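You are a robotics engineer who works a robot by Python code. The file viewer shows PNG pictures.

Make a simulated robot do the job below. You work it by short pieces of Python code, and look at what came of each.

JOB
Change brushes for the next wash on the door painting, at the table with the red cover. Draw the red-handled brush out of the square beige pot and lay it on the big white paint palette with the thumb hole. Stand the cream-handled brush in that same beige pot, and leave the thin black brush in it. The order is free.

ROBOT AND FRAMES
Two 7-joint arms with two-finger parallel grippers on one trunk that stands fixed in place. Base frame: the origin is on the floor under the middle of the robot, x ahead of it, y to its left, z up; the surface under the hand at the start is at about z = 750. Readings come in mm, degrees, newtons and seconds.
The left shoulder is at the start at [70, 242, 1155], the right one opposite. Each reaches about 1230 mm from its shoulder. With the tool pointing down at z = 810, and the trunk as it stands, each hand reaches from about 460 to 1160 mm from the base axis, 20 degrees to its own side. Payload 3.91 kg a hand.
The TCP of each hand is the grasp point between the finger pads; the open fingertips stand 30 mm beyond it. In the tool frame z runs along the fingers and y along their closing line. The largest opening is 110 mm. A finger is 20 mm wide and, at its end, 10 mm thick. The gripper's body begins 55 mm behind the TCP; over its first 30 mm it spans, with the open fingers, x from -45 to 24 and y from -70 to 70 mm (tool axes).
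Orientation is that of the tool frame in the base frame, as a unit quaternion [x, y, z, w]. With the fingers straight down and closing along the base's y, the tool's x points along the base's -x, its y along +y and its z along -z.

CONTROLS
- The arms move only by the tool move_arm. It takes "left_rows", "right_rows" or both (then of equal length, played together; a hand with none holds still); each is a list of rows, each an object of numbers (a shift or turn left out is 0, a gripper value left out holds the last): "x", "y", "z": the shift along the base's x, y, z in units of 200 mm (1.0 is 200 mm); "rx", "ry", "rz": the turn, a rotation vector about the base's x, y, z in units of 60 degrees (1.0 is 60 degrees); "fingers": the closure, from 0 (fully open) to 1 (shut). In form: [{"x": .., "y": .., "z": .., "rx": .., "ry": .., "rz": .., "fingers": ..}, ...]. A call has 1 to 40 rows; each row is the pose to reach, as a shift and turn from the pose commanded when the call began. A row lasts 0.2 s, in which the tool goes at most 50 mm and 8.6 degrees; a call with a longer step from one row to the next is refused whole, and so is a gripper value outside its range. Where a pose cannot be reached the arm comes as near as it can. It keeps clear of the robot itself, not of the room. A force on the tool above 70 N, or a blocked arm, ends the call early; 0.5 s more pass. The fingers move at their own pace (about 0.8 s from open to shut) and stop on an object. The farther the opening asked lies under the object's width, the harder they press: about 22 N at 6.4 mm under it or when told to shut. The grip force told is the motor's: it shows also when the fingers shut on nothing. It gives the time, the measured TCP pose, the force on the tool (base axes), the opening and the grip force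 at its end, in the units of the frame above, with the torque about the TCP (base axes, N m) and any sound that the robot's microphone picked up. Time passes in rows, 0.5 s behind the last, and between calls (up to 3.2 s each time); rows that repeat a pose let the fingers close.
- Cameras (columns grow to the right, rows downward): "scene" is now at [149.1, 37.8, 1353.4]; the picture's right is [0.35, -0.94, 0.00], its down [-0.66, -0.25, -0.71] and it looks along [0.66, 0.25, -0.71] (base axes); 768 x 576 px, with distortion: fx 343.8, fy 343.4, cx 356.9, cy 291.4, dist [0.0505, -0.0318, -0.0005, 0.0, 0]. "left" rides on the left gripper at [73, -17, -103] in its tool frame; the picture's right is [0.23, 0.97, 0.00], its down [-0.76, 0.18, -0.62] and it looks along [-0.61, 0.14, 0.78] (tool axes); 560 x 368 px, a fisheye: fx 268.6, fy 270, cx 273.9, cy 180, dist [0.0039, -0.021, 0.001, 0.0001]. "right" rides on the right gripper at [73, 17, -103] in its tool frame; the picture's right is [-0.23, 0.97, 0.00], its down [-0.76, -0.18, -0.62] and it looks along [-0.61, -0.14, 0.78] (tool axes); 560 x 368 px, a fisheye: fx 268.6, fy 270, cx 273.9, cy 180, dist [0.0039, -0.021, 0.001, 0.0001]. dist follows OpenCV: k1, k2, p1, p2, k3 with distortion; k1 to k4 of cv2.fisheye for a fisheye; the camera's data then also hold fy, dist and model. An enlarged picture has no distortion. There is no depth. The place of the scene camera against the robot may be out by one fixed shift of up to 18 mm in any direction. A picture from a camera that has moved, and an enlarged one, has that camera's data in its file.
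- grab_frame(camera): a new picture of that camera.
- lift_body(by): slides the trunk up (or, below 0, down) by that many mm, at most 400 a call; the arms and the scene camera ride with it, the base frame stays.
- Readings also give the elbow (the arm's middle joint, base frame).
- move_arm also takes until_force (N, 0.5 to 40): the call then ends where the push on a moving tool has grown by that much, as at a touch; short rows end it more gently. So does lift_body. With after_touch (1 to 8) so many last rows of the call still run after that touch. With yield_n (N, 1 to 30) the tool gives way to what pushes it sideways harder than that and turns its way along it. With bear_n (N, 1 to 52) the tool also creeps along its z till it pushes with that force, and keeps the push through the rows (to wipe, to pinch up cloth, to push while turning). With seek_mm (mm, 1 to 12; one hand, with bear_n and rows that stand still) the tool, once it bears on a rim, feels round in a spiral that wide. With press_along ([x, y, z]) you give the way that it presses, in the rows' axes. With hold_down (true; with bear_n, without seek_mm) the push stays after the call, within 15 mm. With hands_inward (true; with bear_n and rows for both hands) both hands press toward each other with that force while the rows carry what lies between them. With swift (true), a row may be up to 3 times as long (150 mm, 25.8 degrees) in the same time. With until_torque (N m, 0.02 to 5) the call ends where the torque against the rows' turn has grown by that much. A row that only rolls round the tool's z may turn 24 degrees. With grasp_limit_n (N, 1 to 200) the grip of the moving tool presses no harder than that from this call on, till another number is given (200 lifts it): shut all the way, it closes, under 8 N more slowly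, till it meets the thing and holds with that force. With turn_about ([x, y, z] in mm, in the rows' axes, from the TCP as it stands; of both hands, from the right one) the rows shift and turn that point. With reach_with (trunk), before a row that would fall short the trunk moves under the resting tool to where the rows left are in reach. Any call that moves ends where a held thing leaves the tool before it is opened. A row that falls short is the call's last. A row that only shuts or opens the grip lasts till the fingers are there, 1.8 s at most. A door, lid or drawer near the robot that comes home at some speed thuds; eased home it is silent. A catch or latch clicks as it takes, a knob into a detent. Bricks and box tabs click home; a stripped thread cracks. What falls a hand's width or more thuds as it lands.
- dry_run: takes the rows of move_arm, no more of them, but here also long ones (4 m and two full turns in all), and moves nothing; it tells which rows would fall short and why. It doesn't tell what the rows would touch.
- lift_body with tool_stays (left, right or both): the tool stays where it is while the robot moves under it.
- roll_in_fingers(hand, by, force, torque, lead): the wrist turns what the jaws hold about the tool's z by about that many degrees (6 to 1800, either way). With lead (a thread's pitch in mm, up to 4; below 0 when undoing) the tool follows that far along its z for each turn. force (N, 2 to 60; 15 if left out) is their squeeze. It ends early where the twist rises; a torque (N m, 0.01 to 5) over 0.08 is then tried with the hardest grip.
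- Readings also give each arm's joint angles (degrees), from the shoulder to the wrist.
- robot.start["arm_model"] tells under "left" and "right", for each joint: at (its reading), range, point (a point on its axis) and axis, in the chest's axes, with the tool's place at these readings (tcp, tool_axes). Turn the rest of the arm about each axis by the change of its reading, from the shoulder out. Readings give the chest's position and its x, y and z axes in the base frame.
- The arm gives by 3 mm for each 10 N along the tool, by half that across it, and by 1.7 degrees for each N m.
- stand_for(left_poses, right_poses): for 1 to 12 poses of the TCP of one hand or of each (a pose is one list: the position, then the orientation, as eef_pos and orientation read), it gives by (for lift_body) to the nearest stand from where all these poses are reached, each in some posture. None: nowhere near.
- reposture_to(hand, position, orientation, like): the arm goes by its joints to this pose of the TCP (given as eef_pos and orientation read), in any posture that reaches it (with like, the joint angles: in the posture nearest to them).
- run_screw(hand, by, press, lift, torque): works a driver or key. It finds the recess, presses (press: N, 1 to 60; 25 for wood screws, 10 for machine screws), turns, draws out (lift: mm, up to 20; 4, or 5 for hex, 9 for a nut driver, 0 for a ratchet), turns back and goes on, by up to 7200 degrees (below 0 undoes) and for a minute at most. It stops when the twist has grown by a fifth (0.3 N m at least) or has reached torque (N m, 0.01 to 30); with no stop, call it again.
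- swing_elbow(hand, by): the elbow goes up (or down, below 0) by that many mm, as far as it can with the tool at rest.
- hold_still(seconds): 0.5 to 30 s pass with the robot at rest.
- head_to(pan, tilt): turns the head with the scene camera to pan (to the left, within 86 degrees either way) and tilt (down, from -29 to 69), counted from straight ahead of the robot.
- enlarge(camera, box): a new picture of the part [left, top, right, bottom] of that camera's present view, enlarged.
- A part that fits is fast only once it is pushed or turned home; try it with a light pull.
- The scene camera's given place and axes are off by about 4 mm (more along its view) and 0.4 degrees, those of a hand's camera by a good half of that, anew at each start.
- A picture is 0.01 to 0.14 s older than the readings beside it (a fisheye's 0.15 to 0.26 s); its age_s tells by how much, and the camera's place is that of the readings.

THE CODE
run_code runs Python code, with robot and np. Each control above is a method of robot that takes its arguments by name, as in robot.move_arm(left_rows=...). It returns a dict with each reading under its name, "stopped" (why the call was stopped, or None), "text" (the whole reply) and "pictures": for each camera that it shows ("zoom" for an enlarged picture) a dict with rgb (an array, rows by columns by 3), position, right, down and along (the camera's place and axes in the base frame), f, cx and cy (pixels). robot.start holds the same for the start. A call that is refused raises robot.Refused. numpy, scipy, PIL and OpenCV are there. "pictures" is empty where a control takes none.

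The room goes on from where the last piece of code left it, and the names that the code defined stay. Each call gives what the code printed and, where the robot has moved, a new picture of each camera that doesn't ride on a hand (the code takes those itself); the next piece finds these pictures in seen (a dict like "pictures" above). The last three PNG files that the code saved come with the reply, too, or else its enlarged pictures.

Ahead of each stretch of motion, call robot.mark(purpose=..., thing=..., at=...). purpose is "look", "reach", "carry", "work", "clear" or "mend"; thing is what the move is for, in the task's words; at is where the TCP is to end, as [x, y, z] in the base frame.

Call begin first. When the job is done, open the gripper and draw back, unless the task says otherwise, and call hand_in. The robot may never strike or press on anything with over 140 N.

Request:
begin()

```text
The code runs in /workdir/runs/start0.
time: 0.0
left_eef_pos: [514.8, 554.3, 1145.5]
left_orientation: [-0.001, 1.0, -0.001, -0.001]
left_ft_force: [-0.4, -0.2, 0.3]
left_torque: [-0.02, 0.02, -0.02]
left_grip_width: 110.1
left_finger_force: 0.0
left_joint angles: [20.4, 105.6, -7.3, 122.6, 109.4, -93.1, 29.4]
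left_elbow: [52.4, 764.0, 1300.1]
right_eef_pos: [641.2, -26.4, 1062.3]
right_orientation: [-0.001, 1.0, -0.001, -0.001]
right_ft_force: [-0.4, 0.1, -0.7]
right_torque: [0.01, 0.01, -0.02]
right_grip_width: 110.2
right_finger_force: 0.1
right_joint angles: [80.9, 31.4, -67.6, 116.8, -89.5, 109.0, -96.1]
right_elbow: [547.8, -492.4, 1092.1]
trunk travel left (down, up): [-600.0, 340.0]
chest position: [9.4, 4.3, 1154.1]
chest axes: [[1.0, 0.0004, -0.0072], [-0.0004, 1.0, -0.0031], [0.0072, 0.0031, 1.0]]
head pan, tilt: [20.5, 44.6]
at 0 s; pictures: scene
```

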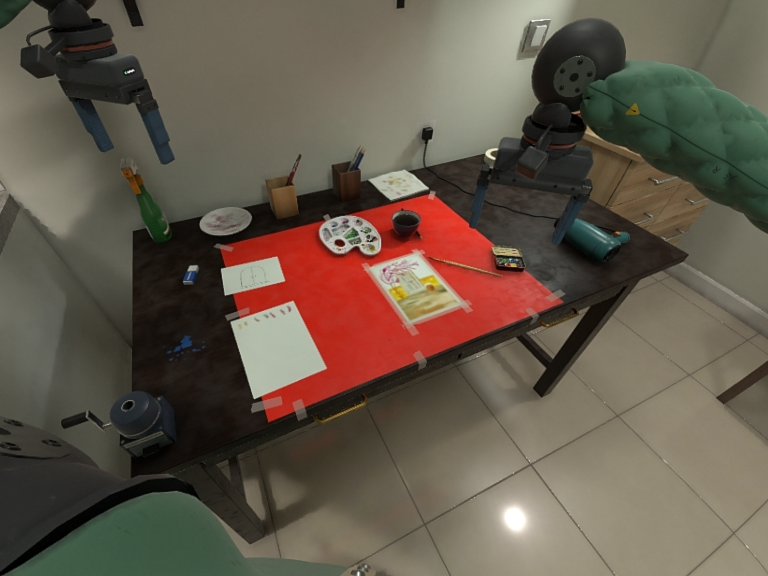

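```python
from PIL import Image
import cv2
print(robot.start.keys())
def save(p,n): Image.fromarray(p['rgb']).save(n)
z1=robot.enlarge(camera='scene',box=[250,140,330,230])['pictures']
print(z1.keys())
z1=z1['zoom']; print({k:v for k,v in z1.items() if k!='rgb'}, z1['rgb'].shape)
z2=robot.enlarge(camera='scene',box=[410,220,530,310])['pictures']['zoom']
z3=robot.enlarge(camera='scene',box=[305,185,435,285])['pictures']['zoom']
save(z1,'z1.png');save(z2,'z2.png');save(z3,'z3.png')
s0=robot.start['pictures']['scene'];print({k:v for k,v in s0.items() if k!='rgb'})
```

```text
dict_keys(['stopped', 'text', 'time', 'left_eef_pos', 'left_orientation', 'left_ft_force', 'left_torque', 'left_grip_width', 'left_finger_force', 'left_joint angles', 'left_elbow', 'right_eef_pos', 'right_orientation', 'right_ft_force', 'right_torque', 'right_grip_width', 'right_finger_force', 'right_joint angles', 'right_elbow', 'trunk travel left (down, up)', 'chest position', 'chest axes', 'head pan, tilt', 'pictures', 'arm_model'])
dict_keys(['zoom'])
{'position': array([ 149.1,   37.8, 1353.4]), 'right': array([ 3.513e-01, -9.363e-01,  4.000e-04]), 'down': array([-0.6624, -0.2488, -0.7066]), 'along': array([ 0.6617,  0.248 , -0.7076]), 'f': 2224.8, 'cx': 814.0, 'cy': 971.3, 'age_s': 0.017} (576, 768, 3)
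{'position': array([ 149.1,   37.8, 1353.4]), 'right': array([ 3.513e-01, -9.363e-01,  4.000e-04]), 'down': array([-0.6624, -0.2488, -0.7066]), 'along': array([ 0.6617,  0.248 , -0.7076]), 'f': 343.8, 'cx': 356.9, 'cy': 291.4, 'fy': 343.4, 'dist': array([ 0.0505, -0.0318, -0.0005,  0.    ,  0.    ]), 'model': 'radial', 'age_s': 0.017}
at 0 s; pictures: z1.png, z2.png, z3.png
```

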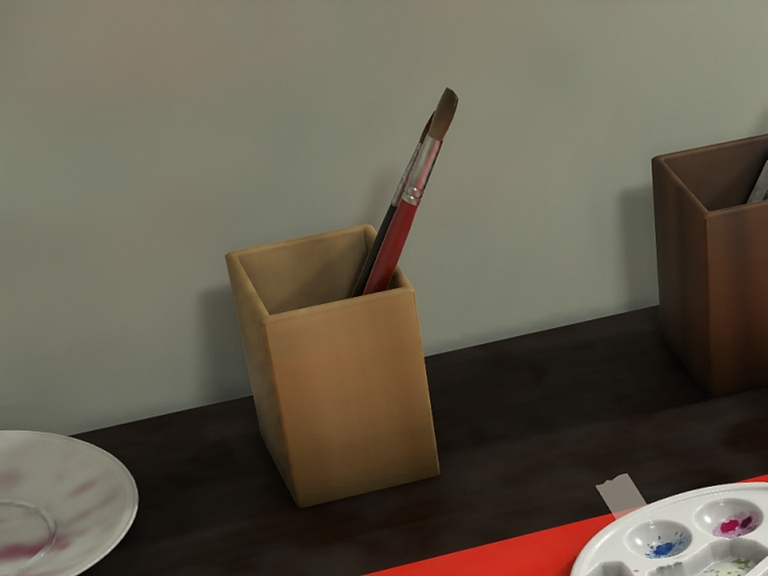

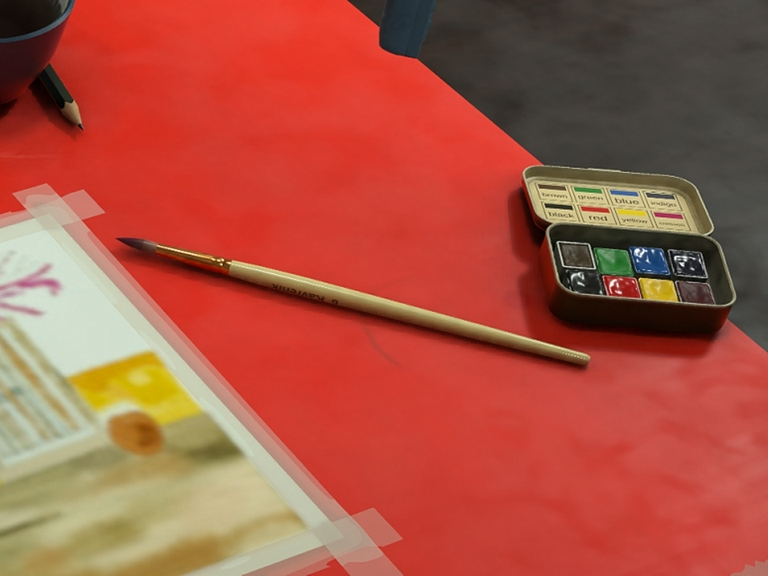

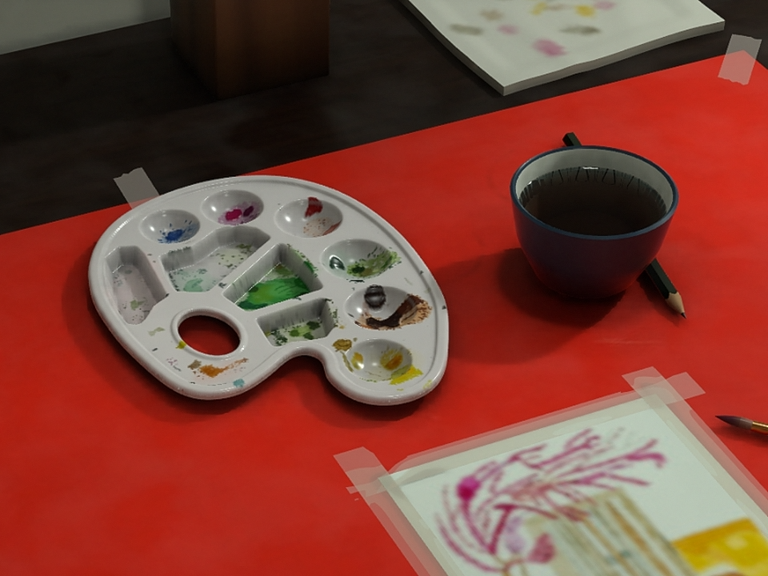

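```python
from scipy.spatial.transform import Rotation as Rot
np.set_printoptions(precision=1,suppress=True)
def ray(p,u,v):
    if p.get('dist') is not None:
        K=np.array([[p['f'],0,p['cx']],[0,p.get('fy',p['f']),p['cy']],[0,0,1.]])
        pt=np.array([[[u,v]]],float)
        if 'fish' in str(p.get('model')):
            x,y=cv2.fisheye.undistortPoints(pt,K,np.array(p['dist'],float))[0,0]
        else:
            x,y=cv2.undistortPoints(pt,K,np.array(p['dist'],float))[0,0]
    else:
        x=(u-p['cx'])/p['f']; y=(v-p['cy'])/p.get('fy',p['f'])
    d=np.array(p['along'])+x*np.array(p['right'])+y*np.array(p['down'])
    return np.array(p['position'],float),d/np.linalg.norm(d)
def onz(p,u,v,z):
    o,d=ray(p,u,v); return o+d*(z-o[2])/d[2]
def proj(p,P):
    P=np.atleast_2d(P).astype(float)-np.array(p['position'])
    c=np.stack([P@np.array(p['right']),P@np.array(p['down']),P@np.array(p['along'])],1)
    K=np.array([[p['f'],0,p['cx']],[0,p.get('fy',p['f']),p['cy']],[0,0,1.]])
    if p.get('dist') is not None:
        if 'fish' in str(p.get('model')):
            return cv2.fisheye.projectPoints(c[None],np.zeros(3),np.zeros(3),K,np.array(p['dist'],float))[0][0]
        return cv2.projectPoints(c,np.zeros(3),np.zeros(3),K,np.array(p['dist'],float))[0][:,0]
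    return (c[:,:2]/c[:,2:])*[K[0,0],K[1,1]]+[K[0,2],K[1,2]]
def tri(rs):
    A=np.zeros((3,3));b=np.zeros(3)
    for o,d in rs:
        M=np.eye(3)-np.outer(d,d);A+=M;b+=M@o
    X=np.linalg.solve(A,b)
    return X,[round(float(np.linalg.norm(np.cross(X-o,d))),1) for o,d in rs]
L0=robot.grab_frame(camera='left')['pictures']['left'];R0=robot.grab_frame(camera='right')['pictures']['right']
print({k:v for k,v in L0.items() if k!='rgb'})
save(L0,'l.png');save(R0,'r.png')
for n,uv in dict(a=(300,506),b=(440,475),c=(262,434)).items(): print(n,onz(z1,*uv,750))
for z in (840,850,860):
  print(z,[onz(z1,*uv,z) for uv in [(266,319),(414,289),(370,225),(226,254)]])
print('cream',onz(z2,118,239,754),onz(z2,230,267,754),onz(z2,590,360,754))
print('pal',[onz(z3,*uv,765) for uv in [(90,265),(200,393),(400,400),(448,320),(380,215),(240,177),(270,280)]])
```

```text
{'position': array([ 441.3,  538.7, 1247.7]), 'right': array([-0.2,  1. , -0. ]), 'down': array([0.8, 0.2, 0.6]), 'along': array([ 0.6,  0.1, -0.8]), 'f': 268.6, 'cx': 273.9, 'cy': 180.0, 'fy': 270.0, 'dist': array([ 0., -0.,  0.,  0.]), 'model': 'fisheye', 'age_s': 0.212}
a [924.  594.3 750. ]
b [972.3 543.4 750. ]
c [974.4 645.  750. ]
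840 [array([938.3, 603.6, 840. ]), array([987.4, 552.9, 840. ]), array([1036.8,  603.2,  840. ]), array([986.2, 653.7, 840. ])]
850 [array([922.9, 592.5, 850. ]), array([971.1, 542.9, 850. ]), array([1019.5,  592.2,  850. ]), array([969.8, 641.7, 850. ])]
860 [array([907.5, 581.5, 860. ]), array([954.7, 532.9, 860. ]), array([1002.2,  581.2,  860. ]), array([953.5, 629.7, 860. ])]
cream [900.3 113.3 754. ] [898.6  65.2 754. ] [891.7 -80.8 754. ]
pal [array([893.6, 435.1, 765. ]), array([818.2, 343. , 765. ]), array([846.3, 253.4, 765. ]), array([913.3, 251.3, 765. ]), array([987.5, 312.3, 765. ]), array([995.1, 394.1, 765. ]), array([913.6, 345.1, 765. ])]
at 0 s; pictures: l.png, r.png
```

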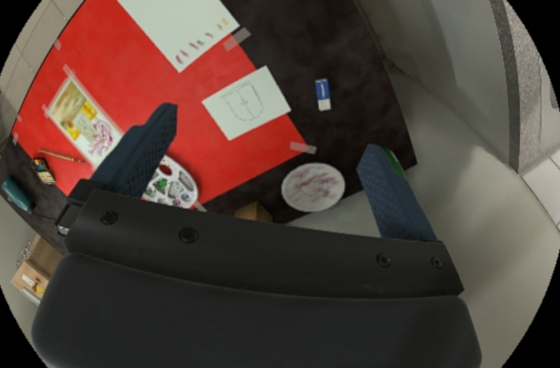

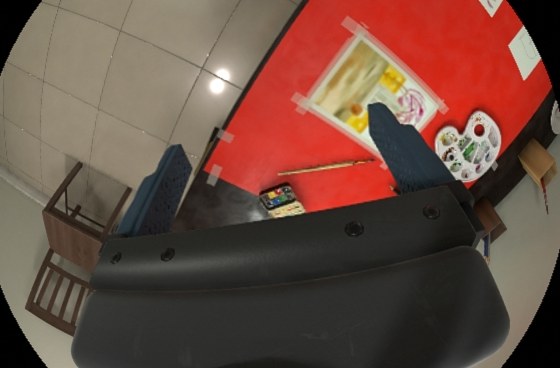

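```python
r1=robot.enlarge(camera='right',box=[500,130,560,230])['pictures']['zoom']
r2=robot.enlarge(camera='right',box=[265,130,395,215])['pictures']['zoom']
r3=robot.enlarge(camera='right',box=[420,100,520,190])['pictures']['zoom']
save(r1,'z1.png');save(r2,'z2.png');save(r3,'z3.png')
print({k:v for k,v in r1.items() if k!='rgb'})
```

```text
{'position': array([ 567.9,   -8.9, 1165.6]), 'right': array([ 0.2,  1. , -0. ]), 'down': array([ 0.8, -0.2,  0.6]), 'along': array([ 0.6, -0.1, -0.8]), 'f': 664.0, 'cx': -753.3, 'cy': 279.8, 'age_s': 0.217}
at 0 s; pictures: z1.png, z2.png, z3.png
```

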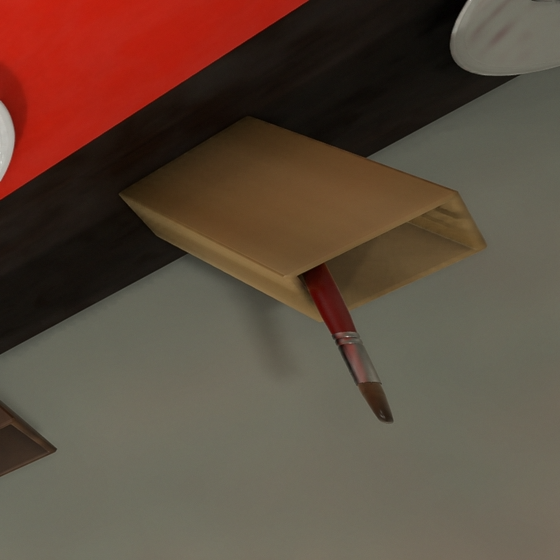

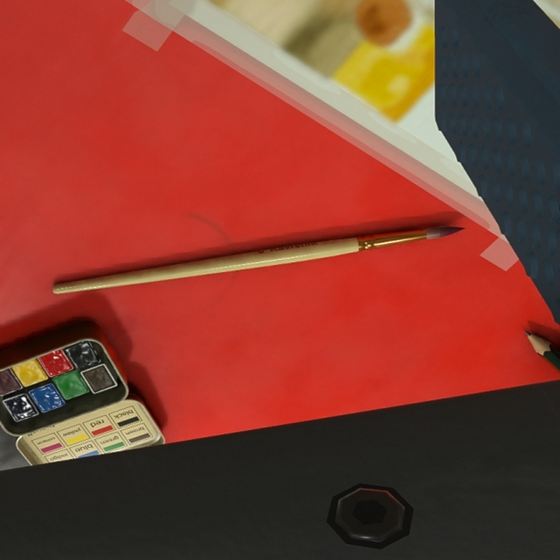

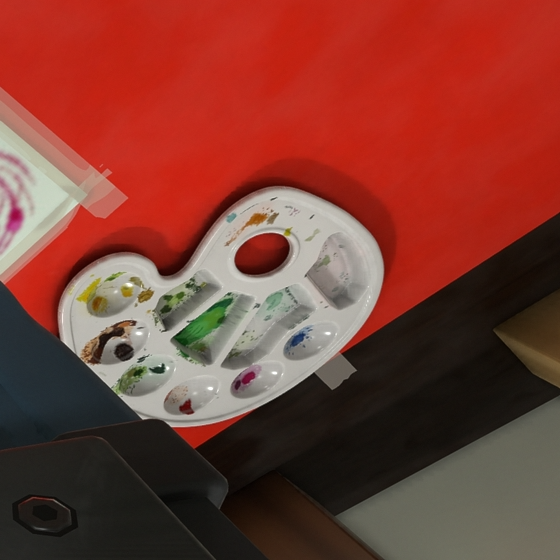

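```python
def T(n,*a):
    X,e=tri([ray(a[i],*a[i+1]) for i in range(0,len(a),2)]);print(n,X,e);return X
T('pot bot a',z1,(300,506),r1,(248,116))
T('pot bot b',z1,(440,475),r1,(119,194))
T('pot top a',z1,(266,319),r1,(457,192))
T('pot top b',z1,(414,289),r1,(285,277))
T('pot top d',z1,(226,254),r1,(487,248))
T('red tip',z1,(452,90),r1,(389,421))
T('red ferrule top',z1,(435,138),r1,(369,383))
T('red ferrule bot',z1,(408,203),r1,(345,333))
T('cream tip',z2,(118,239),r2,(463,228))
T('cream ferr',z2,(230,267),r2,(358,245))
T('cream end',z2,(590,360),r2,(53,288))
T('pencil tip',z2,(83,129),r2,(526,332))
T('hole',z3,(208,332),r3,(263,252))
T('tape',z3,(142,168),r3,(357,371))
T('tape',z3,(114,179),r3,(334,389))
zz=robot.enlarge(camera='scene',box=[275,148,315,192])['pictures']['zoom'];save(zz,'z1.png')
l1=robot.enlarge(camera='left',box=[215,180,295,235])['pictures']['zoom'];save(l1,'z2.png')
l2=robot.enlarge(camera='left',box=[130,140,220,220])['pictures']['zoom'];save(l2,'z3.png')
```

```text
pot bot a [887.9 568.1 773.6] [3.9, 3.9]
pot bot b [935.  520.1 773.7] [3.2, 3.2]
pot top a [888.5 568.1 867.1] [4.6, 4.6]
pot top b [935.8 521.3 866.7] [4.3, 4.3]
pot top d [938.3 618.9 864.8] [4.0, 4.0]
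red tip [972.7 512.4 941.7] [4.8, 4.8]
red ferrule top [964.7 518.8 923.1] [4.7, 4.7]
red ferrule bot [955.  530.4 896.3] [4.4, 4.4]
cream tip [852.5 108.3 791.9] [0.3, 0.3]
cream ferr [849.8  63.9 793.4] [0.6, 0.6]
cream end [843.8 -69.7 792.6] [3.4, 3.4]
pencil tip [916.4 137.  793.3] [1.0, 1.0]
hole [831.2 342.1 787.5] [3.5, 3.5]
tape [925.5 417.  802. ] [4.2, 4.2]
tape [988.2 465.6 749.3] [2.0, 2.0]
at 0 s; pictures: z1.png, z2.png, z3.png
```

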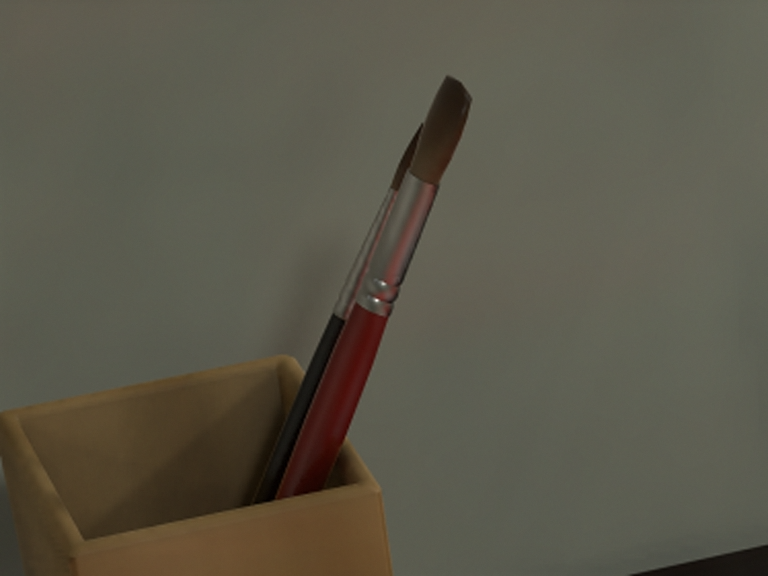

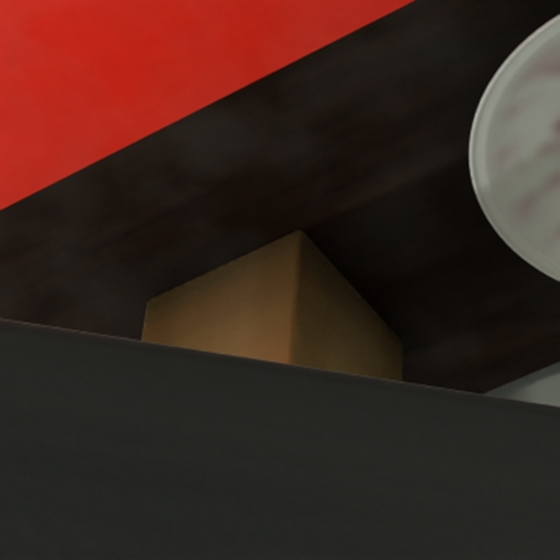

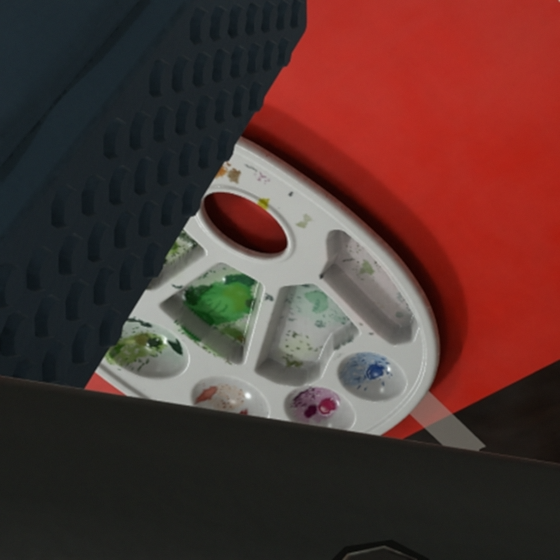

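```python
T('pot a',l1,(300,230),r1,(248,116))
T('pot b',l1,(147,302),r1,(119,194))
T('hole',l2,(245,223),r3,(263,252))
T('pink',l2,(319,404),r3,(247,378))
T('blue',l2,(372,371),r3,(302,338))
l3=robot.enlarge(camera='left',box=[25,130,105,190])['pictures']['zoom'];save(l3,'z1.png')
l4=robot.enlarge(camera='left',box=[180,20,330,170])['pictures']['zoom'];save(l4,'z2.png')
z4=robot.enlarge(camera='scene',box=[205,235,335,335])['pictures']['zoom'];save(z4,'z3.png')
```

```text
pot a [907.1 603.9 744.9] [0.1, 0.1]
pot b [957.7 553.5 745.2] [0.1, 0.1]
hole [851.1 367.8 755.3] [0.9, 0.9]
pink [960.6 397.4 749.6] [0.3, 0.3]
blue [931.5 422.  750.4] [0.7, 0.7]
at 0 s; pictures: z1.png, z2.png, z3.png
```

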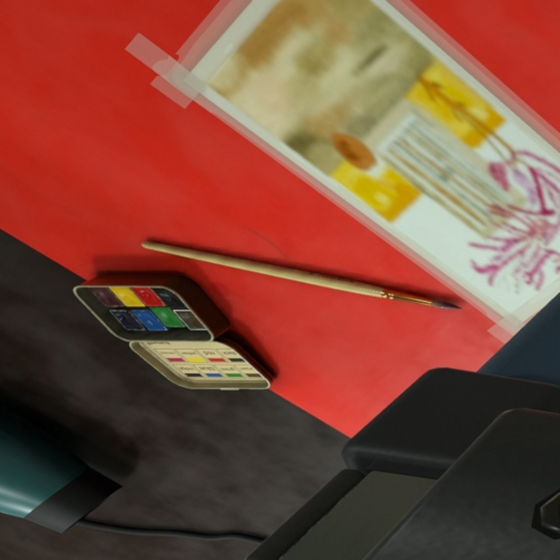

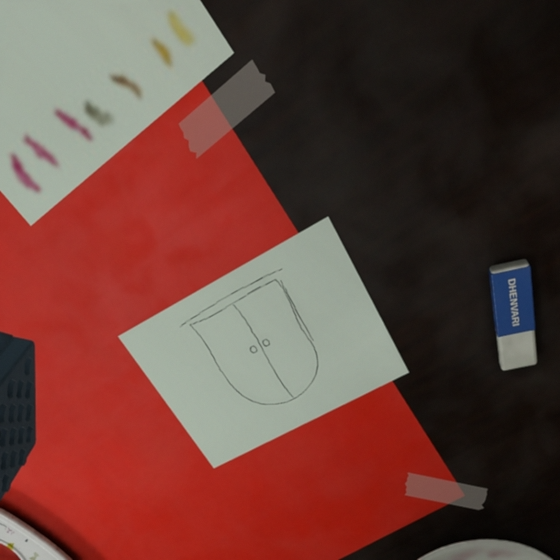

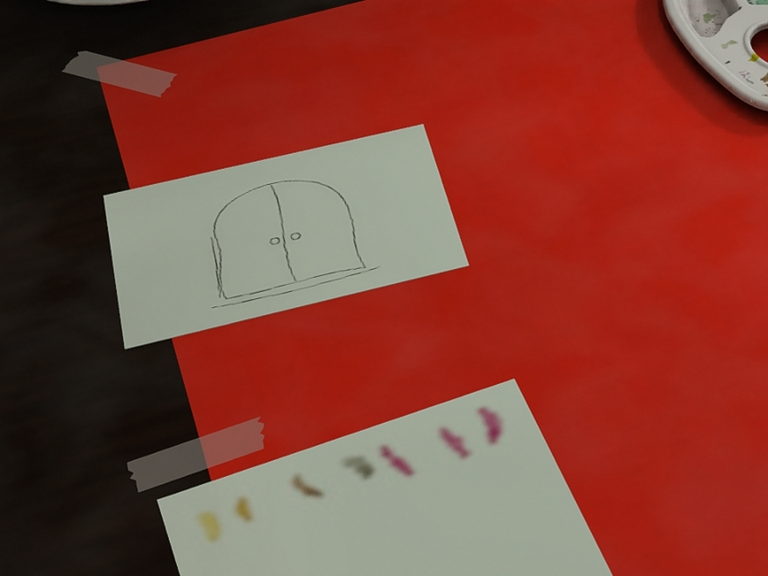

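```python
from scipy.optimize import least_squares
T('cream tip',l3,(462,307),r2,(463,228))
T('cream ferr',l3,(380,292),r2,(358,245))
T('cream end',l3,(142,244),r2,(53,288))
# obs: name-> list of (cam, pic, uv), onTable
obs={
'pa':[('s',z1,(300,506)),('r',r1,(248,116)),('l',l1,(300,230))],
'pb':[('s',z1,(440,475)),('r',r1,(119,194)),('l',l1,(147,302))],
'pd':[('s',z1,(262,434)),('l',l1,(403,340))],
'ta':[('s',z1,(266,319)),('r',r1,(457,192))],
'tb':[('s',z1,(414,289)),('r',r1,(285,277))],
'td':[('s',z1,(226,254)),('r',r1,(487,248))],
'rtip':[('s',z1,(452,90)),('r',r1,(389,421))],
'rft':[('s',z1,(435,138)),('r',r1,(369,383))],
'rfb':[('s',z1,(408,203)),('r',r1,(345,333))],
'ctip':[('s',z2,(118,239)),('r',r2,(463,228)),('l',l3,(462,307))],
'cf':[('s',z2,(230,267)),('r',r2,(358,245)),('l',l3,(380,292))],
'cend':[('s',z2,(590,360)),('r',r2,(53,288)),('l',l3,(142,244))],
'pen':[('s',z2,(83,129)),('r',r2,(526,332))],
'hole':[('s',z3,(208,332)),('r',r3,(263,252)),('l',l2,(245,223))],
'pink':[('s',z3,(238,214)),('r',r3,(247,378)),('l',l2,(319,404))],
'w1':[('s',z4,(423,124)),('l',l4,(214,468))],
'w2':[('s',z4,(469,265)),('l',l4,(118,337))],
'w3':[('s',z4,(124,349)),('l',l4,(328,216))],
'w4':[('s',z4,(103,196)),('l',l4,(409,373))],
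'w5':[('s',z4,(514,379)),('l',l4,(30,226))],
'w6':[('s',z4,(157,499)),('l',l4,(234,52))],
}
tab={'pa':0,'pb':0,'pd':0,'w1':.5,'w2':.5,'w3':.5,'w4':.5,'w5':.5,'w6':.5}
def adj(p,c):
    q=dict(p);R=Rot.from_rotvec(np.radians(c[3:])).as_matrix()
    q['position']=np.array(p['position'])+c[:3]
    for k in('right','down','along'):q[k]=R@np.array(p[k])
    return q
names=list(obs)
rays={n:[(c,*ray(p,*uv)) for c,p,uv in obs[n]] for n in names}
X0=np.array([tri([r[1:] for r in rays[n]])[0] for n in names])
def res(x):
    C=dict(s=x[:6],l=x[6:12],r=x[12:18]);zt=x[18];X=x[19:].reshape(-1,3);o=[]
    for n,P in zip(names,X):
        for c,oo,d in rays[n]:
            d2=Rot.from_rotvec(np.radians(C[c][3:])).apply(d);v=P-oo-C[c][:3]
            o+=list(np.cross(v/np.linalg.norm(v),d2)/0.0008)
        if n in tab:o.append((P[2]-zt-tab[n])/0.5)
    o+=list(C['s']/[10,10,10,.3,.3,.3])+list(C['l']/[2,2,2,.25,.25,.25])+list(C['r']/[2,2,2,.25,.25,.25])
    o.append((zt-750)/5)
    return np.array(o)
sol=least_squares(res,np.r_[np.zeros(18),750,X0.ravel()])
x=sol.x;print(sol.cost);np.set_printoptions(precision=2);print(x[:6],x[6:12],x[12:18],x[18]);np.set_printoptions(precision=1)
PT=dict(zip(names,x[19:].reshape(-1,3)))
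for n in names:print(n,PT[n])
CS=x[:6].copy()
```

```text
cream tip [884.8 121.4 749.1] [0.1, 0.1]
cream ferr [880.8  72.4 752.9] [0.0, 0.0]
cream end [876.6 -72.9 749.8] [0.9, 0.9]
10.932791006276187
[-13.59   3.88  -1.25   0.13   0.14   0.23] [ 0.06 -0.57 -0.7   0.03 -0.13 -0.12] [ 0.48  0.41  1.09  0.07  0.04 -0.04] 747.9171325140405
pa [906.3 602.4 747.9]
pb [956.6 552.2 747.9]
pd [955.3 652.8 748. ]
ta [905.7 600.6 847.5]
tb [956.9 552.9 846.1]
td [958.2 654.1 845.4]
rtip [994.6 542.2 925.6]
rft [986.5 549.2 905.9]
rfb [976.6 561.9 877.6]
ctip [884.  121.6 751.4]
cf [880.   72.9 754.7]
cend [875.3 -72.1 751.7]
pen [956.4 153.5 750.8]
hole [850.5 367.4 758.1]
pink [959.6 396.5 752.2]
w1 [746.6 510.  748.4]
w2 [667.6 440.8 748.4]
w3 [569.4 552.5 748.4]
w4 [649.5 622.  748.3]
w5 [612.9 388.7 748.5]
w6 [504.  489.9 748.5]
at 0 s; pictures: none, as the robot has not moved
```

```python
print(robot.start['arm_model']['left'])
Z1=adj(z1,CS);Z2=adj(z2,CS);Z3=adj(z3,CS);ZZ=adj(zz,CS)
CL=x[6:12].copy();CR=x[12:18].copy()
pc=np.array([956,602.5,748.]);tv=np.array([1,1,0])/2**.5;nv=np.array([1,-1,0])/2**.5
for uv in [(425,356),(660,306),(75,434)]:
    P=onz(Z1,*uv,748);print('back edge',P,(P-pc)@tv)
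def ortho(p,xr,yr,z,s=2):
    xs=np.arange(xr[1],xr[0],-1/s);ys=np.arange(yr[1],yr[0],-1/s)
    Y,X=np.meshgrid(ys,xs);P=np.stack([X.ravel(),Y.ravel(),np.full(X.size,z)],1)
    uv=proj(p,P).reshape(X.shape+(2,)).astype(np.float32)
    im=cv2.remap(p['rgb'],uv[...,0],uv[...,1],cv2.INTER_LINEAR).copy()
    for xx in range(int(np.ceil(xr[0]/50)*50),xr[1],50):
        r=int((xr[1]-xx)*s);cv2.line(im,(0,r),(im.shape[1],r),(0,255,255),1);cv2.putText(im,str(xx),(2,r-2),0,.4,(255,255,0),1)
    for yy in range(int(np.ceil(yr[0]/50)*50),yr[1],50):
        c=int((yr[1]-yy)*s);cv2.line(im,(c,0),(c,im.shape[0]),(0,255,255),1);cv2.putText(im,str(yy),(c+2,12),0,.4,(255,255,0),1)
    return im
Image.fromarray(ortho(Z3,(780,1080),(130,480),759,2.2)).save('z1.png')
for z in (800,810,820):print('cup',z,onz(Z3,512,188,z),onz(Z3,678,196,z),onz(Z3,594,146,z),onz(Z3,594,240,z))
print(onz(Z3,590,300,748))
f1=robot.enlarge(camera='left',box=[80,85,200,205])['pictures']['zoom'];save(f1,'z2.png')
f2=robot.enlarge(camera='scene',box=[10,10,200,175])['pictures']['zoom'];save(f2,'z3.png')
```

```text
{'at': [20.45, 105.58, -7.34, 122.6, 109.44, -93.15, 29.44], 'range': [[-66.0, 170.0], [-23.0, 147.0], [-147.0, 147.0], [2.0, 144.0], [-164.0, 164.0], [-115.0, 115.0], [-172.0, 172.0]], 'point': [[61.6, 152.3, 1.7], [61.6, 238.9, 1.9], [46.1, 395.0, 43.1], [45.9, 760.7, 148.1], [201.2, 713.1, 171.0], [496.3, 546.7, 192.8], [497.0, 547.0, 137.8]], 'axis': [[0.0, -1.0, -0.0031], [0.9344, -0.0011, 0.3562], [0.0957, -0.9625, -0.2539], [0.2209, 0.2692, -0.9374], [-0.8693, 0.4902, -0.064], [-0.4906, -0.8713, -0.0109], [-0.0133, -0.005, 0.9999]], 'slides': [False, False, False, False, False, False, False], 'tcp': [498.8, 547.7, 2.8], 'tool_axes': [[-0.9999, -0.0009, -0.0133], [-0.001, 1.0, 0.0049], [0.0133, 0.005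, -0.9999]]}
back edge [1054.1  612.4  748. ] 76.38110681492365
back edge [1146.5  517.2  748. ] 74.39797637103312
back edge [923.6 742.  748. ] 75.76891523088311
cup 800 [963.2 249.3 800. ] [985.2 170.5 800. ] [1014.8  221.2  800. ] [934.  199.5 800. ]
cup 810 [948.2 245.6 810. ] [969.8 168.2 810. ] [998.8 218.  810. ] [919.5 196.7 810. ]
cup 820 [933.2 241.8 820. ] [954.4 165.8 820. ] [982.9 214.7 820. ] [905.1 193.8 820. ]
[957.2 202.5 748. ]
at 0 s; pictures: z1.png, z2.png, z3.png
```

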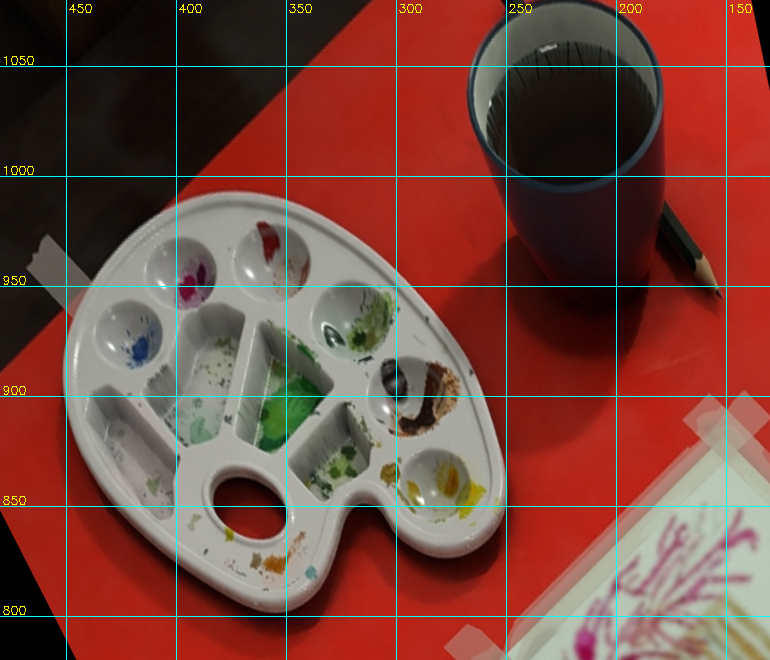

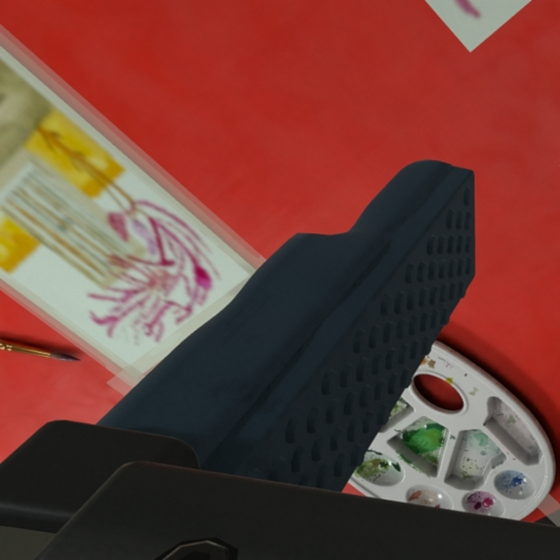

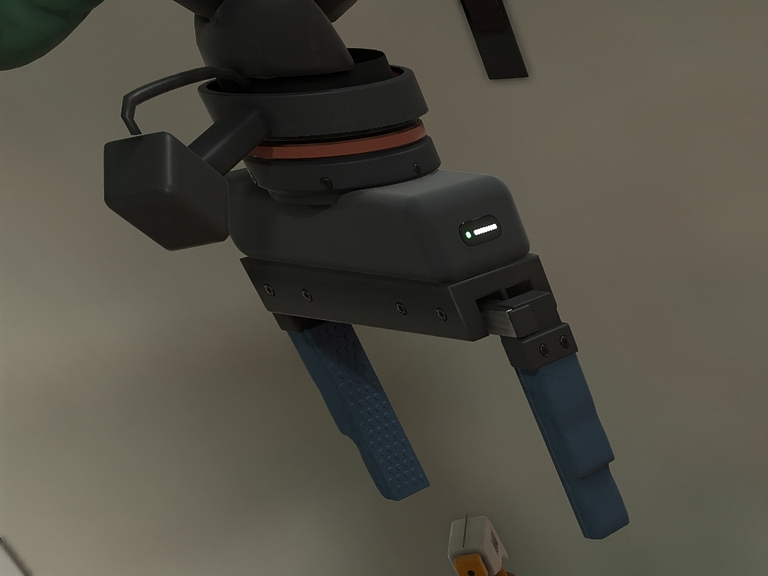

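```python
st=robot.start
def pose(r,h='left'): return np.array(r[h+'_eef_pos'],float),Rot.from_quat(r[h+'_orientation'])
p0,Rr0=pose(st)
def onplane(p,u,v,P,n):
    o,d=ray(p,u,v);return o+d*((P-o)@n)/(d@n)
M=Rr0.as_matrix()
for uv in [(473,171),(476,278),(463,297),(452,166),(400,380),(355,480),(265,470),(420,240),(290,420)]:
    print(uv,M.T@(onplane(f1,*uv,p0-55*M[:,1],M[:,1])-p0))
F2=adj(f2,CS)
for uv in [(430,486),(398,501),(386,498),(362,325),(312,325)]:
    print(uv,M.T@(onplane(F2,*uv,p0+55*M[:,1],M[:,1])-p0))
S0=adj(s0,CS)
for uv in [(137,25),(401,7)]: print('bracket',onplane(S0,*uv,pc+85*tv,tv))
am=st['arm_model']['left']
CH=np.array(st['chest axes']).T;CP=np.array(st['chest position'])
def fk(q):
    R=np.eye(3);t=np.zeros(3)
    for i in range(7):
        a=np.array(am['axis'][i]);a=a/np.linalg.norm(a);pt=np.array(am['point'][i])
        Ri=Rot.from_rotvec(a*np.radians(q[i]-am['at'][i])).as_matrix()
        t=t+R@(pt-Ri@pt);R=R@Ri
        if i==2: el=CP+CH@(R@np.array(am['point'][3])+t)
    return CP+CH@(R@np.array(am['tcp'])+t),CH@R@np.array(am['tool_axes']).T,el
print(fk(st['left_joint angles']))
def unit(v): v=np.array(v,float);return v/np.linalg.norm(v)
def graspR(u,a,pdeg):
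    # u: toward bristles, a: approach perpendicular; camera on the handle side
    u=unit(u);a=unit(a-(a@u)*u);p=np.radians(pdeg)
    z=a*np.cos(p)-u*np.sin(p);xx=-u*np.cos(p)-a*np.sin(p)
    return Rot.from_matrix(np.stack([xx,np.cross(z,xx),z],1))
ur=unit(PT['rtip']-PT['rfb'])
rng=np.array(am['range'])
def ik(P,R,q0):
    def f(q):
        p,Rm,el=fk(q);return np.r_[p-P,Rot.from_matrix(Rm@R.as_matrix().T).as_rotvec()*300,(q-q0)*0.02]
    s=least_squares(f,np.clip(q0,rng[:,0]+1,rng[:,1]-1),bounds=(rng[:,0],rng[:,1]));return s.x,np.linalg.norm(s.fun[:6]),fk(s.x)[2]
for pd in (0,15,30):
    Rg=graspR(ur,tv,pd);Pg=PT['rfb']-22*Rg.as_matrix()[:,2]
    q,e,el=ik(Pg,Rg,np.array(st['left_joint angles']));print(pd,'pot',Pg,q,round(e,1),el)
    Rp=graspR([0.3,1,0],np.array([0,0,-1.]),pd);q,e,el=ik(np.array([915,400,790]),Rp,q);print('pal',q,round(e,1),el)
    Rp=graspR([0.03,1,0],np.array([0,0,-1.]),pd);q,e,el=ik(np.array([880,70,780]),Rp,q);print('cream',q,round(e,1),el)
```

```text
(473, 171) [  9.4 -55.   31.3]
(476, 278) [-11.3 -55.   32.5]
(463, 297) [-10.8 -55.   25.1]
(452, 166) [ 14.4 -55.   21. ]
(400, 380) [ -7.6 -55.   -3.6]
(355, 480) [-11.8 -55.  -20.2]
(265, 470) [  6.4 -55.  -38.2]
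(420, 240) [  9.4 -55.    6.7]
(290, 420) [  8.2 -55.  -32.3]
(430, 486) [-9.  55.  30.5]
(398, 501) [ 9.5 55.  30.4]
(386, 498) [14.3 55.  27. ]
(362, 325) [-14.2  55.  -39.2]
(312, 325) [  7.4  55.  -45.1]
bracket [ 852.7  826.  1221.9]
bracket [1316.2  362.5 1222.2]
(array([ 508.2,  552.2, 1151.6]), array([[-1., -0.,  0.],
       [-0.,  1.,  0.],
       [-0.,  0., -1.]]), array([  56.1,  765.4, 1299.7]))
0 pot [960.9 546.5 877.2] [-66.  147.   16.7  90.3  17.5 -74.6 117.3] 44.7 [ 504.9  529.  1309.3]
pal [-66.  147.   25.9  80.6 126.9 -45.8  94.8] 36.3 [ 506.8  524.4 1312.5]
cream [-66.  147.   43.5 101.6 104.8 -43.1 144.4] 159.3 [ 508.8  516.5 1320.5]
15 pot [963.3 545.  882.2] [-66.  147.   21.   87.5  32.9 -69.6 108.5] 28.6 [ 505.8  526.8 1310.7]
pal [-66.  147.   22.5  77.3 151.5 -47.   75.5] 41.4 [ 506.1  526.1 1311.2]
cream [-66.  147.   41.1 100.1 119.9 -33.5 132.5] 139.1 [ 508.6  517.5 1319.3]
30 pot [966.6 544.6 886.9] [-66.  147.   24.8  83.3  50.2 -66.4  97.2] 21.1 [ 506.6  524.9 1312.1]
pal [-66.  146.4  21.6  75.9 164.  -51.9  66.6] 62.7 [ 503.4  531.  1309.8]
cream [-66.  147.   38.1  98.8 144.6 -26.3 110.9] 127.7 [ 508.4  518.8 1317.8]
at 0 s; pictures: none, as the robot has not moved
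```

```python
from scipy.spatial.transform import Slerp
from scipy.interpolate import PchipInterpolator
cmd={'p':p0.copy(),'R':Rr0}
def row(P,R,f=None):
    d=(np.array(P)-cmd['p'])/200;r=np.degrees((R*cmd['R'].inv()).as_rotvec())/60
    o=dict(x=d[0],y=d[1],z=d[2],rx=r[0],ry=r[1],rz=r[2])
    o={k:float(v) for k,v in o.items()}
    if f is not None:o['fingers']=float(np.clip(f,0,1))
    return o
dn=np.array([0,0,-1.])
for pd in (0,15,30):
    Rg=graspR(ur,tv,pd);zt=Rg.as_matrix()[:,2];Pg=PT['rfb']-22*zt
    Rp=graspR([0.3,1,0],dn,pd);Rc=graspR([0.03,1,0],dn,pd)
    r=robot.dry_run(left_rows=[row(Pg-100*zt,Rg),row(Pg,Rg),row(Pg+ur*130,Rg),row([915,400,900],Rp),row([915,400,790],Rp),row([880,70,850],Rc),row([880,70,778],Rc),row([880,70,900],Rc),row(Pg+ur*130,Rg),row(Pg,Rg)])
    print(pd,r['text'])
def ikstep(P,R,q):
    q=q.copy()
    for it in range(20):
        p,Rm,el=fk(q);e=np.r_[P-p,Rot.from_matrix(R.as_matrix()@Rm.T).as_rotvec()*300]
        if np.linalg.norm(e)<.2:break
        J=np.zeros((6,7))
        for j in range(7):
            q2=q.copy();q2[j]+=.1;p2,R2,_=fk(q2);J[:,j]=np.r_[p2-p,Rot.from_matrix(R2@Rm.T).as_rotvec()*300]/.1
        q=np.clip(q+J.T@np.linalg.solve(J@J.T+.3*np.eye(6),e),rng[:,0],rng[:,1])
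    return q,np.linalg.norm(e),el
def follow(wps,q):
    p,Rm,_=fk(q);R=Rot.from_matrix(Rm)
    for P,R2 in wps:
        sl=Slerp([0,1],Rot.concatenate([R,R2]))
        for s in np.linspace(0,1,15)[1:]:q,e,el=ikstep(p+(np.array(P)-p)*s,sl(s),q)
        print(np.array(P),q,round(e,1),el);p=np.array(P);R=R2
pd=15
Rg=graspR(ur,tv,pd);zt=Rg.as_matrix()[:,2];Pg=PT['rfb']-22*zt
Rp=graspR([0.3,1,0],dn,pd);Rc=graspR([0.03,1,0],dn,pd)
follow([(Pg-100*zt,Rg),(Pg,Rg),(Pg+ur*130,Rg),([915,400,900],Rp),([915,400,790],Rp),([880,70,850],Rc),([880,70,778],Rc),(Pg+ur*130,Rg),(Pg,Rg)],np.array(st['left_joint angles']))
```

```text
0 every row is in reach
15 every row is in reach
30 every row is in reach
[902.8 468.1 903.1] [-66.  147.   26.9  96.   33.3 -83.  108.8] 10.2 [ 506.9  523.9 1312.9]
[963.3 545.  882.2] [-66.  147.   22.4  83.7  33.6 -71.8 108.7] 60.2 [ 506.1  526.1 1311.2]
[1005.9  498.4  995.9] [-66.  147.   33.3  81.7  35.9 -74.7  94.8] 5.7 [ 507.9  520.9 1315.6]
[915 400 900] [-66.  143.   36.1  72.1 140.5 -62.5  82.6] 12.4 [ 489.3  551.7 1308.5]
[915 400 790] [-66.  147.   24.3  69.6 154.2 -52.5  73. ] 86.4 [ 506.5  525.2 1311.9]
[880  70 850] [-66.  147.   48.8  85.7 125.1 -47.8 130. ] 169.5 [ 509.   514.5 1323.3]
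[880  70 778] [-66.  147.   44.5  85.2 126.4 -41.6 128.3] 222.7 [ 508.8  516.1 1321. ]
[1005.9  498.4  995.9] [-66.  147.   33.3  81.7  35.9 -74.7  94.8] 5.7 [ 507.9  520.9 1315.6]
[963.3 545.  882.2] [-66.  147.   22.4  83.7  33.6 -71.8 108.7] 60.2 [ 506.1  526.1 1311.2]
at 0 s; pictures: scene
```

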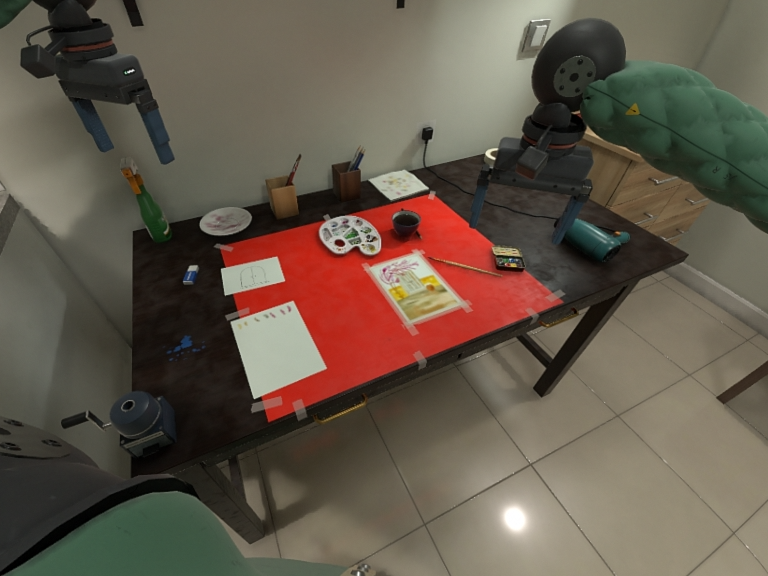

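```python
from scipy.ndimage import gaussian_filter1d
def plan(wps,f0=None,f1=None,v=42,w=7.5,blend=0.5,fspan=(0,1),ramp=2.0):
    Ps=[cmd['p']]+[np.array(a[0],float) for a in wps];Rs=[cmd['R']]+[a[1] for a in wps]
    vs=[a[2] if len(a)>2 else v for a in wps]
    ts=[0]
    for i in range(len(wps)):
        ts.append(ts[-1]+max(np.linalg.norm(Ps[i+1]-Ps[i])/vs[i],np.degrees((Rs[i+1]*Rs[i].inv()).magnitude())/w,.05))
    ts=np.array(ts);dt=.02;pad=2.2*blend
    tt=np.arange(-pad,ts[-1]+pad,dt);tc=np.clip(tt,0,ts[-1])
    P=np.stack([np.interp(tc,ts,[p[k] for p in Ps]) for k in range(3)],1)
    Q=Slerp(ts,Rot.concatenate(Rs))(tc).as_quat()
    for i in range(1,len(Q)):
        if Q[i]@Q[i-1]<0:Q[i]*=-1
    P=gaussian_filter1d(P,blend/dt,axis=0,mode='nearest');Q=gaussian_filter1d(Q,blend/dt,axis=0,mode='nearest')
    a,b=-blend,ts[-1]+blend;n=max(1,int(np.ceil(b-a)));out=[]
    for k in range(1,n+1):
        i=np.argmin(abs(tt-(a+(b-a)*k/n)))
        f=None
        if f1 is not None: f=f0+(f1-f0)*np.clip((k/n-fspan[0])/(fspan[1]-fspan[0]),0,1)
        out.append((P[i],Rot.from_quat(Q[i]),f) if k<n else (Ps[-1],Rs[-1],f))
    return out
def show(r):
    print('stopped',r['stopped'],'t',r['time'])
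    for k in r:
        if k.startswith('left_') or 'sound' in k or k=='chest position':print(' ',k,r[k])
def go(pl,**kw):
    r=robot.move_arm(left_rows=[row(*a) for a in pl],**kw)
    if r['stopped'] is None: cmd['p']=np.array(pl[-1][0],float);cmd['R']=pl[-1][1]
    else:
        cmd['p'],cmd['R']=pose(r);print(r['text'])
    show(r);p,R=pose(r);print('  err',p-cmd['p'],np.degrees((R*cmd['R'].inv()).as_rotvec()))
    return r
def fw(w):return 1-w/110
wv=unit(np.cross(ur,tv));print(wv)
ar=tv*np.cos(np.radians(15))-wv*np.sin(np.radians(15))
Rg=graspR(ur,ar,15);zt=Rg.as_matrix()[:,2];print(Rg.as_matrix().round(2).tolist())
Gr=PT['rfb']-8*ur;Pg=Gr-24*zt;print(Pg)
Rmid=Slerp([0,1],Rot.concatenate([Rr0,Rg]))(0.85)
Pmid=np.array([835,505,960.])
pl=plan([(Pmid,Rmid)],0,fw(60),blend=0.8)
print(len(pl),robot.dry_run(left_rows=[row(*a) for a in pl])['text'])
Mm=Rmid.as_matrix();cam=dict(L0);cam['position']=Pmid+Mm@[73,-17,-103]
for k in('right','down','along'):cam[k]=Mm@M.T@L0[k]
print(cam['position'],proj(cam,[PT['rtip'],PT['rfb'],PT['ta'],PT['tb'],PT['pa'],Pmid+Mm@[0,30,30],Pmid+Mm@[0,-30,30]]))
```

```text
[-0.6  0.6  0.5]
[[-0.54, -0.41, 0.74], [0.21, 0.78, 0.59], [-0.82, 0.47, -0.33]]
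[956.3 550.6 878.6]
11 every row is in reach
[722.5 446.2 949.5] [[225.1 135.1]
 [235.9  84.5]
 [293.4  26. ]
 [226.8  50.7]
 [266.9 -47.9]
 [323.6 147. ]
 [221.6 126.3]]
at 0 s; pictures: scene
```

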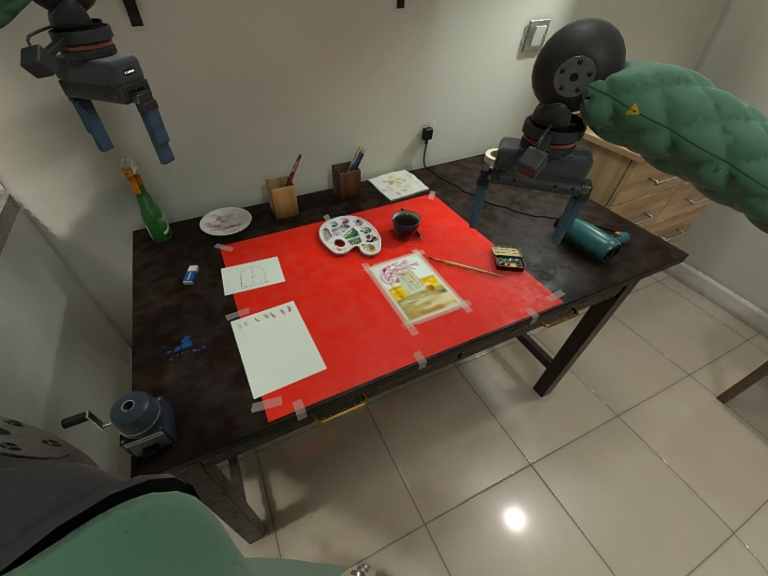

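```python
def camat(P,R):
    Mm=R.as_matrix();cam=dict(L0);cam['position']=P+Mm@[73,-17,-103]
    for k in('right','down','along'):cam[k]=Mm@M.T@L0[k]
    return cam
for Pm,s in [([800,520,975],.7),([810,520,950],.7),([820,520,940],.75)]:
    Pm=np.array(Pm,float);Rm=Slerp([0,1],Rot.concatenate([Rr0,Rg]))(s);cam=camat(Pm,Rm);Mm=Rm.as_matrix()
    print(cam['position'],proj(cam,[PT['rtip'],PT['rfb'],PT['ta'],PT['tb'],PT['pa'],Pm+Mm@[0,35,30],Pm+Mm@[0,-35,30]]).round().tolist())
```

```text
[686.5 463.6 987.9] [[213.0, 157.0], [224.0, 112.0], [271.0, 58.0], [216.0, 81.0], [252.0, -6.0], [331.0, 149.0], [213.0, 125.0]]
[696.5 463.6 962.9] [[220.0, 176.0], [231.0, 129.0], [281.0, 73.0], [222.0, 97.0], [260.0, 2.0], [331.0, 149.0], [213.0, 125.0]]
[706.4 462.5 945.1] [[221.0, 174.0], [231.0, 126.0], [284.0, 69.0], [222.0, 93.0], [261.0, -8.0], [331.0, 149.0], [213.0, 125.0]]
at 0 s; pictures: none, as the robot has not moved
```

```python
Pm=np.array([820,495,950.]);Rm=Slerp([0,1],Rot.concatenate([Rr0,Rg]))(.72)
robot.mark(purpose='reach',thing='red-handled brush',at=Pg.round().tolist())
r=go(plan([(Pm,Rm)],0,fw(75),blend=0.8))
A0=robot.grab_frame(camera='left')['pictures']['left'];save(A0,'l.png')
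c=proj(A0,PT['rfb'])[0];print(c)
a1=robot.enlarge(camera='left',box=[int(c[0]-50),int(c[1]-70),int(c[0]+80),int(c[1]+60)])['pictures']['zoom'];save(a1,'z1.png')
```

```text
stopped None t 3.4
  left_eef_pos [819.2, 495.6, 951.0]
  left_orientation [-0.046, 0.902, 0.241, 0.355]
  left_ft_force [-0.3, 0.5, 0.1]
  left_torque [-0.02, -0.01, 0.01]
  left_grip_width 75.1
  left_finger_force 0.1
  left_joint angles [-47.9, 130.9, 23.4, 111.7, 44.2, -59.4, 84.6]
  left_elbow [367.4, 642.5, 1373.0]
  chest position [11.2, 3.2, 1154.0]
  err [-0.8  0.6  1. ] [-0.2 -0.1 -0.1]
[252.  118.7]
at 3 s; pictures: scene, l.png, z1.png
```

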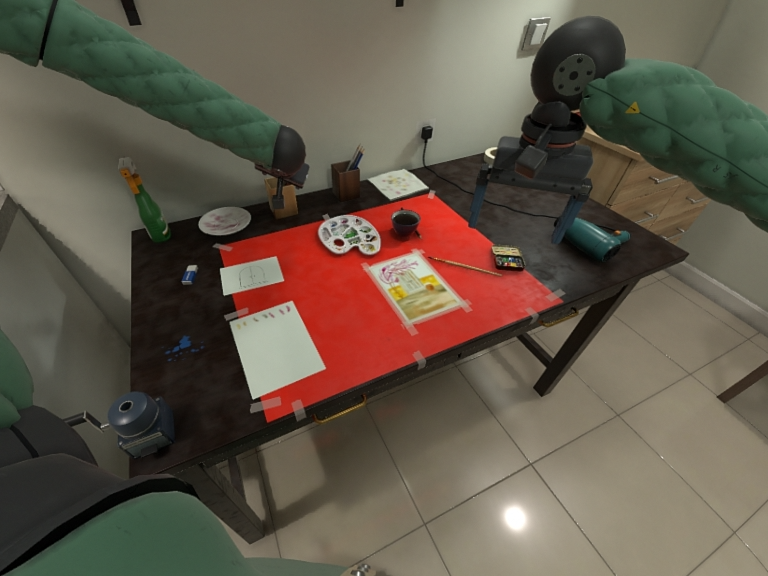

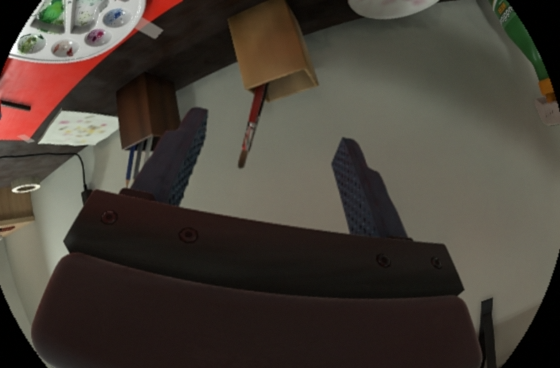

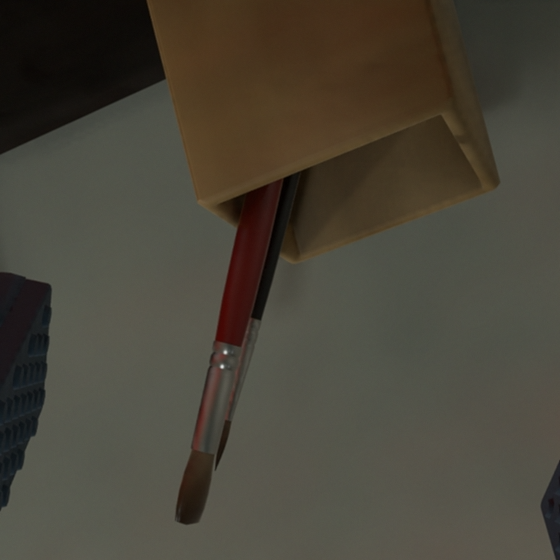

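```python
print(proj(a1,[PT[k] for k in('rtip','rft','rfb','ta','tb','td')]))
R1=adj(r1,CR)
T('rfb',a1,(228,344),R1,(345,333),ZZ,(373,310))
T('rft',a1,(203,452),R1,(369,383),ZZ,(424,178))
T('rtip',a1,(188,522),R1,(389,421),ZZ,(460,86))
T('bfb',a1,(256,319),ZZ,(341,317))
T('bft',a1,(227,420),ZZ,(396,189))
for tt_ in (-5,0,5,10,15):
    print(tt_,[ (onplane(p,*uv,pc+tt_*tv,tv)-pc)@np.stack([nv,tv,[0,0,1]],1) for p,uv in [(a1,(256,319)),(a1,(292,178)),(ZZ,(341,317)),(ZZ,(264,498))]])
```

```text
[[185.9 511. ]
 [200.8 436.5]
 [228.9 327.3]
 [442.5  94.6]
 [195.8 193.1]
 [492.9 178.6]]
rfb [973.  557.9 881.3] [2.3, 1.4, 1.1]
rft [983.4 546.7 908.9] [2.4, 1.7, 1.0]
rtip [991.7 540.  927.5] [2.1, 1.1, 1.3]
bfb [975.3 569.3 876. ] [1.1, 1.1]
bft [989.2 558.8 901.4] [0.9, 0.9]
-5 [array([ 37.8,  -5. , 127.3]), array([16.6, -5. , 91.6]), array([ 39.3,  -5. , 124.9]), array([15.4, -5. , 85.7])]
0 [array([ 39.5,  -0. , 125.8]), array([18. , -0. , 89.5]), array([ 40.4,   0. , 122.4]), array([16.4, -0. , 83.1])]
5 [array([ 41.2,   5. , 124.3]), array([19.3,  5. , 87.4]), array([ 41.6,   5. , 120. ]), array([17.4,  5. , 80.4])]
10 [array([ 42.9,  10. , 122.8]), array([20.7, 10. , 85.2]), array([ 42.7,  10. , 117.5]), array([18.4, 10. , 77.7])]
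15 [array([ 44.7,  15. , 121.3]), array([22. , 15. , 83.1]), array([ 43.9,  15. , 115. ]), array([19.5, 15. , 75.1])]
at 3 s; pictures: none, as the robot has not moved
```

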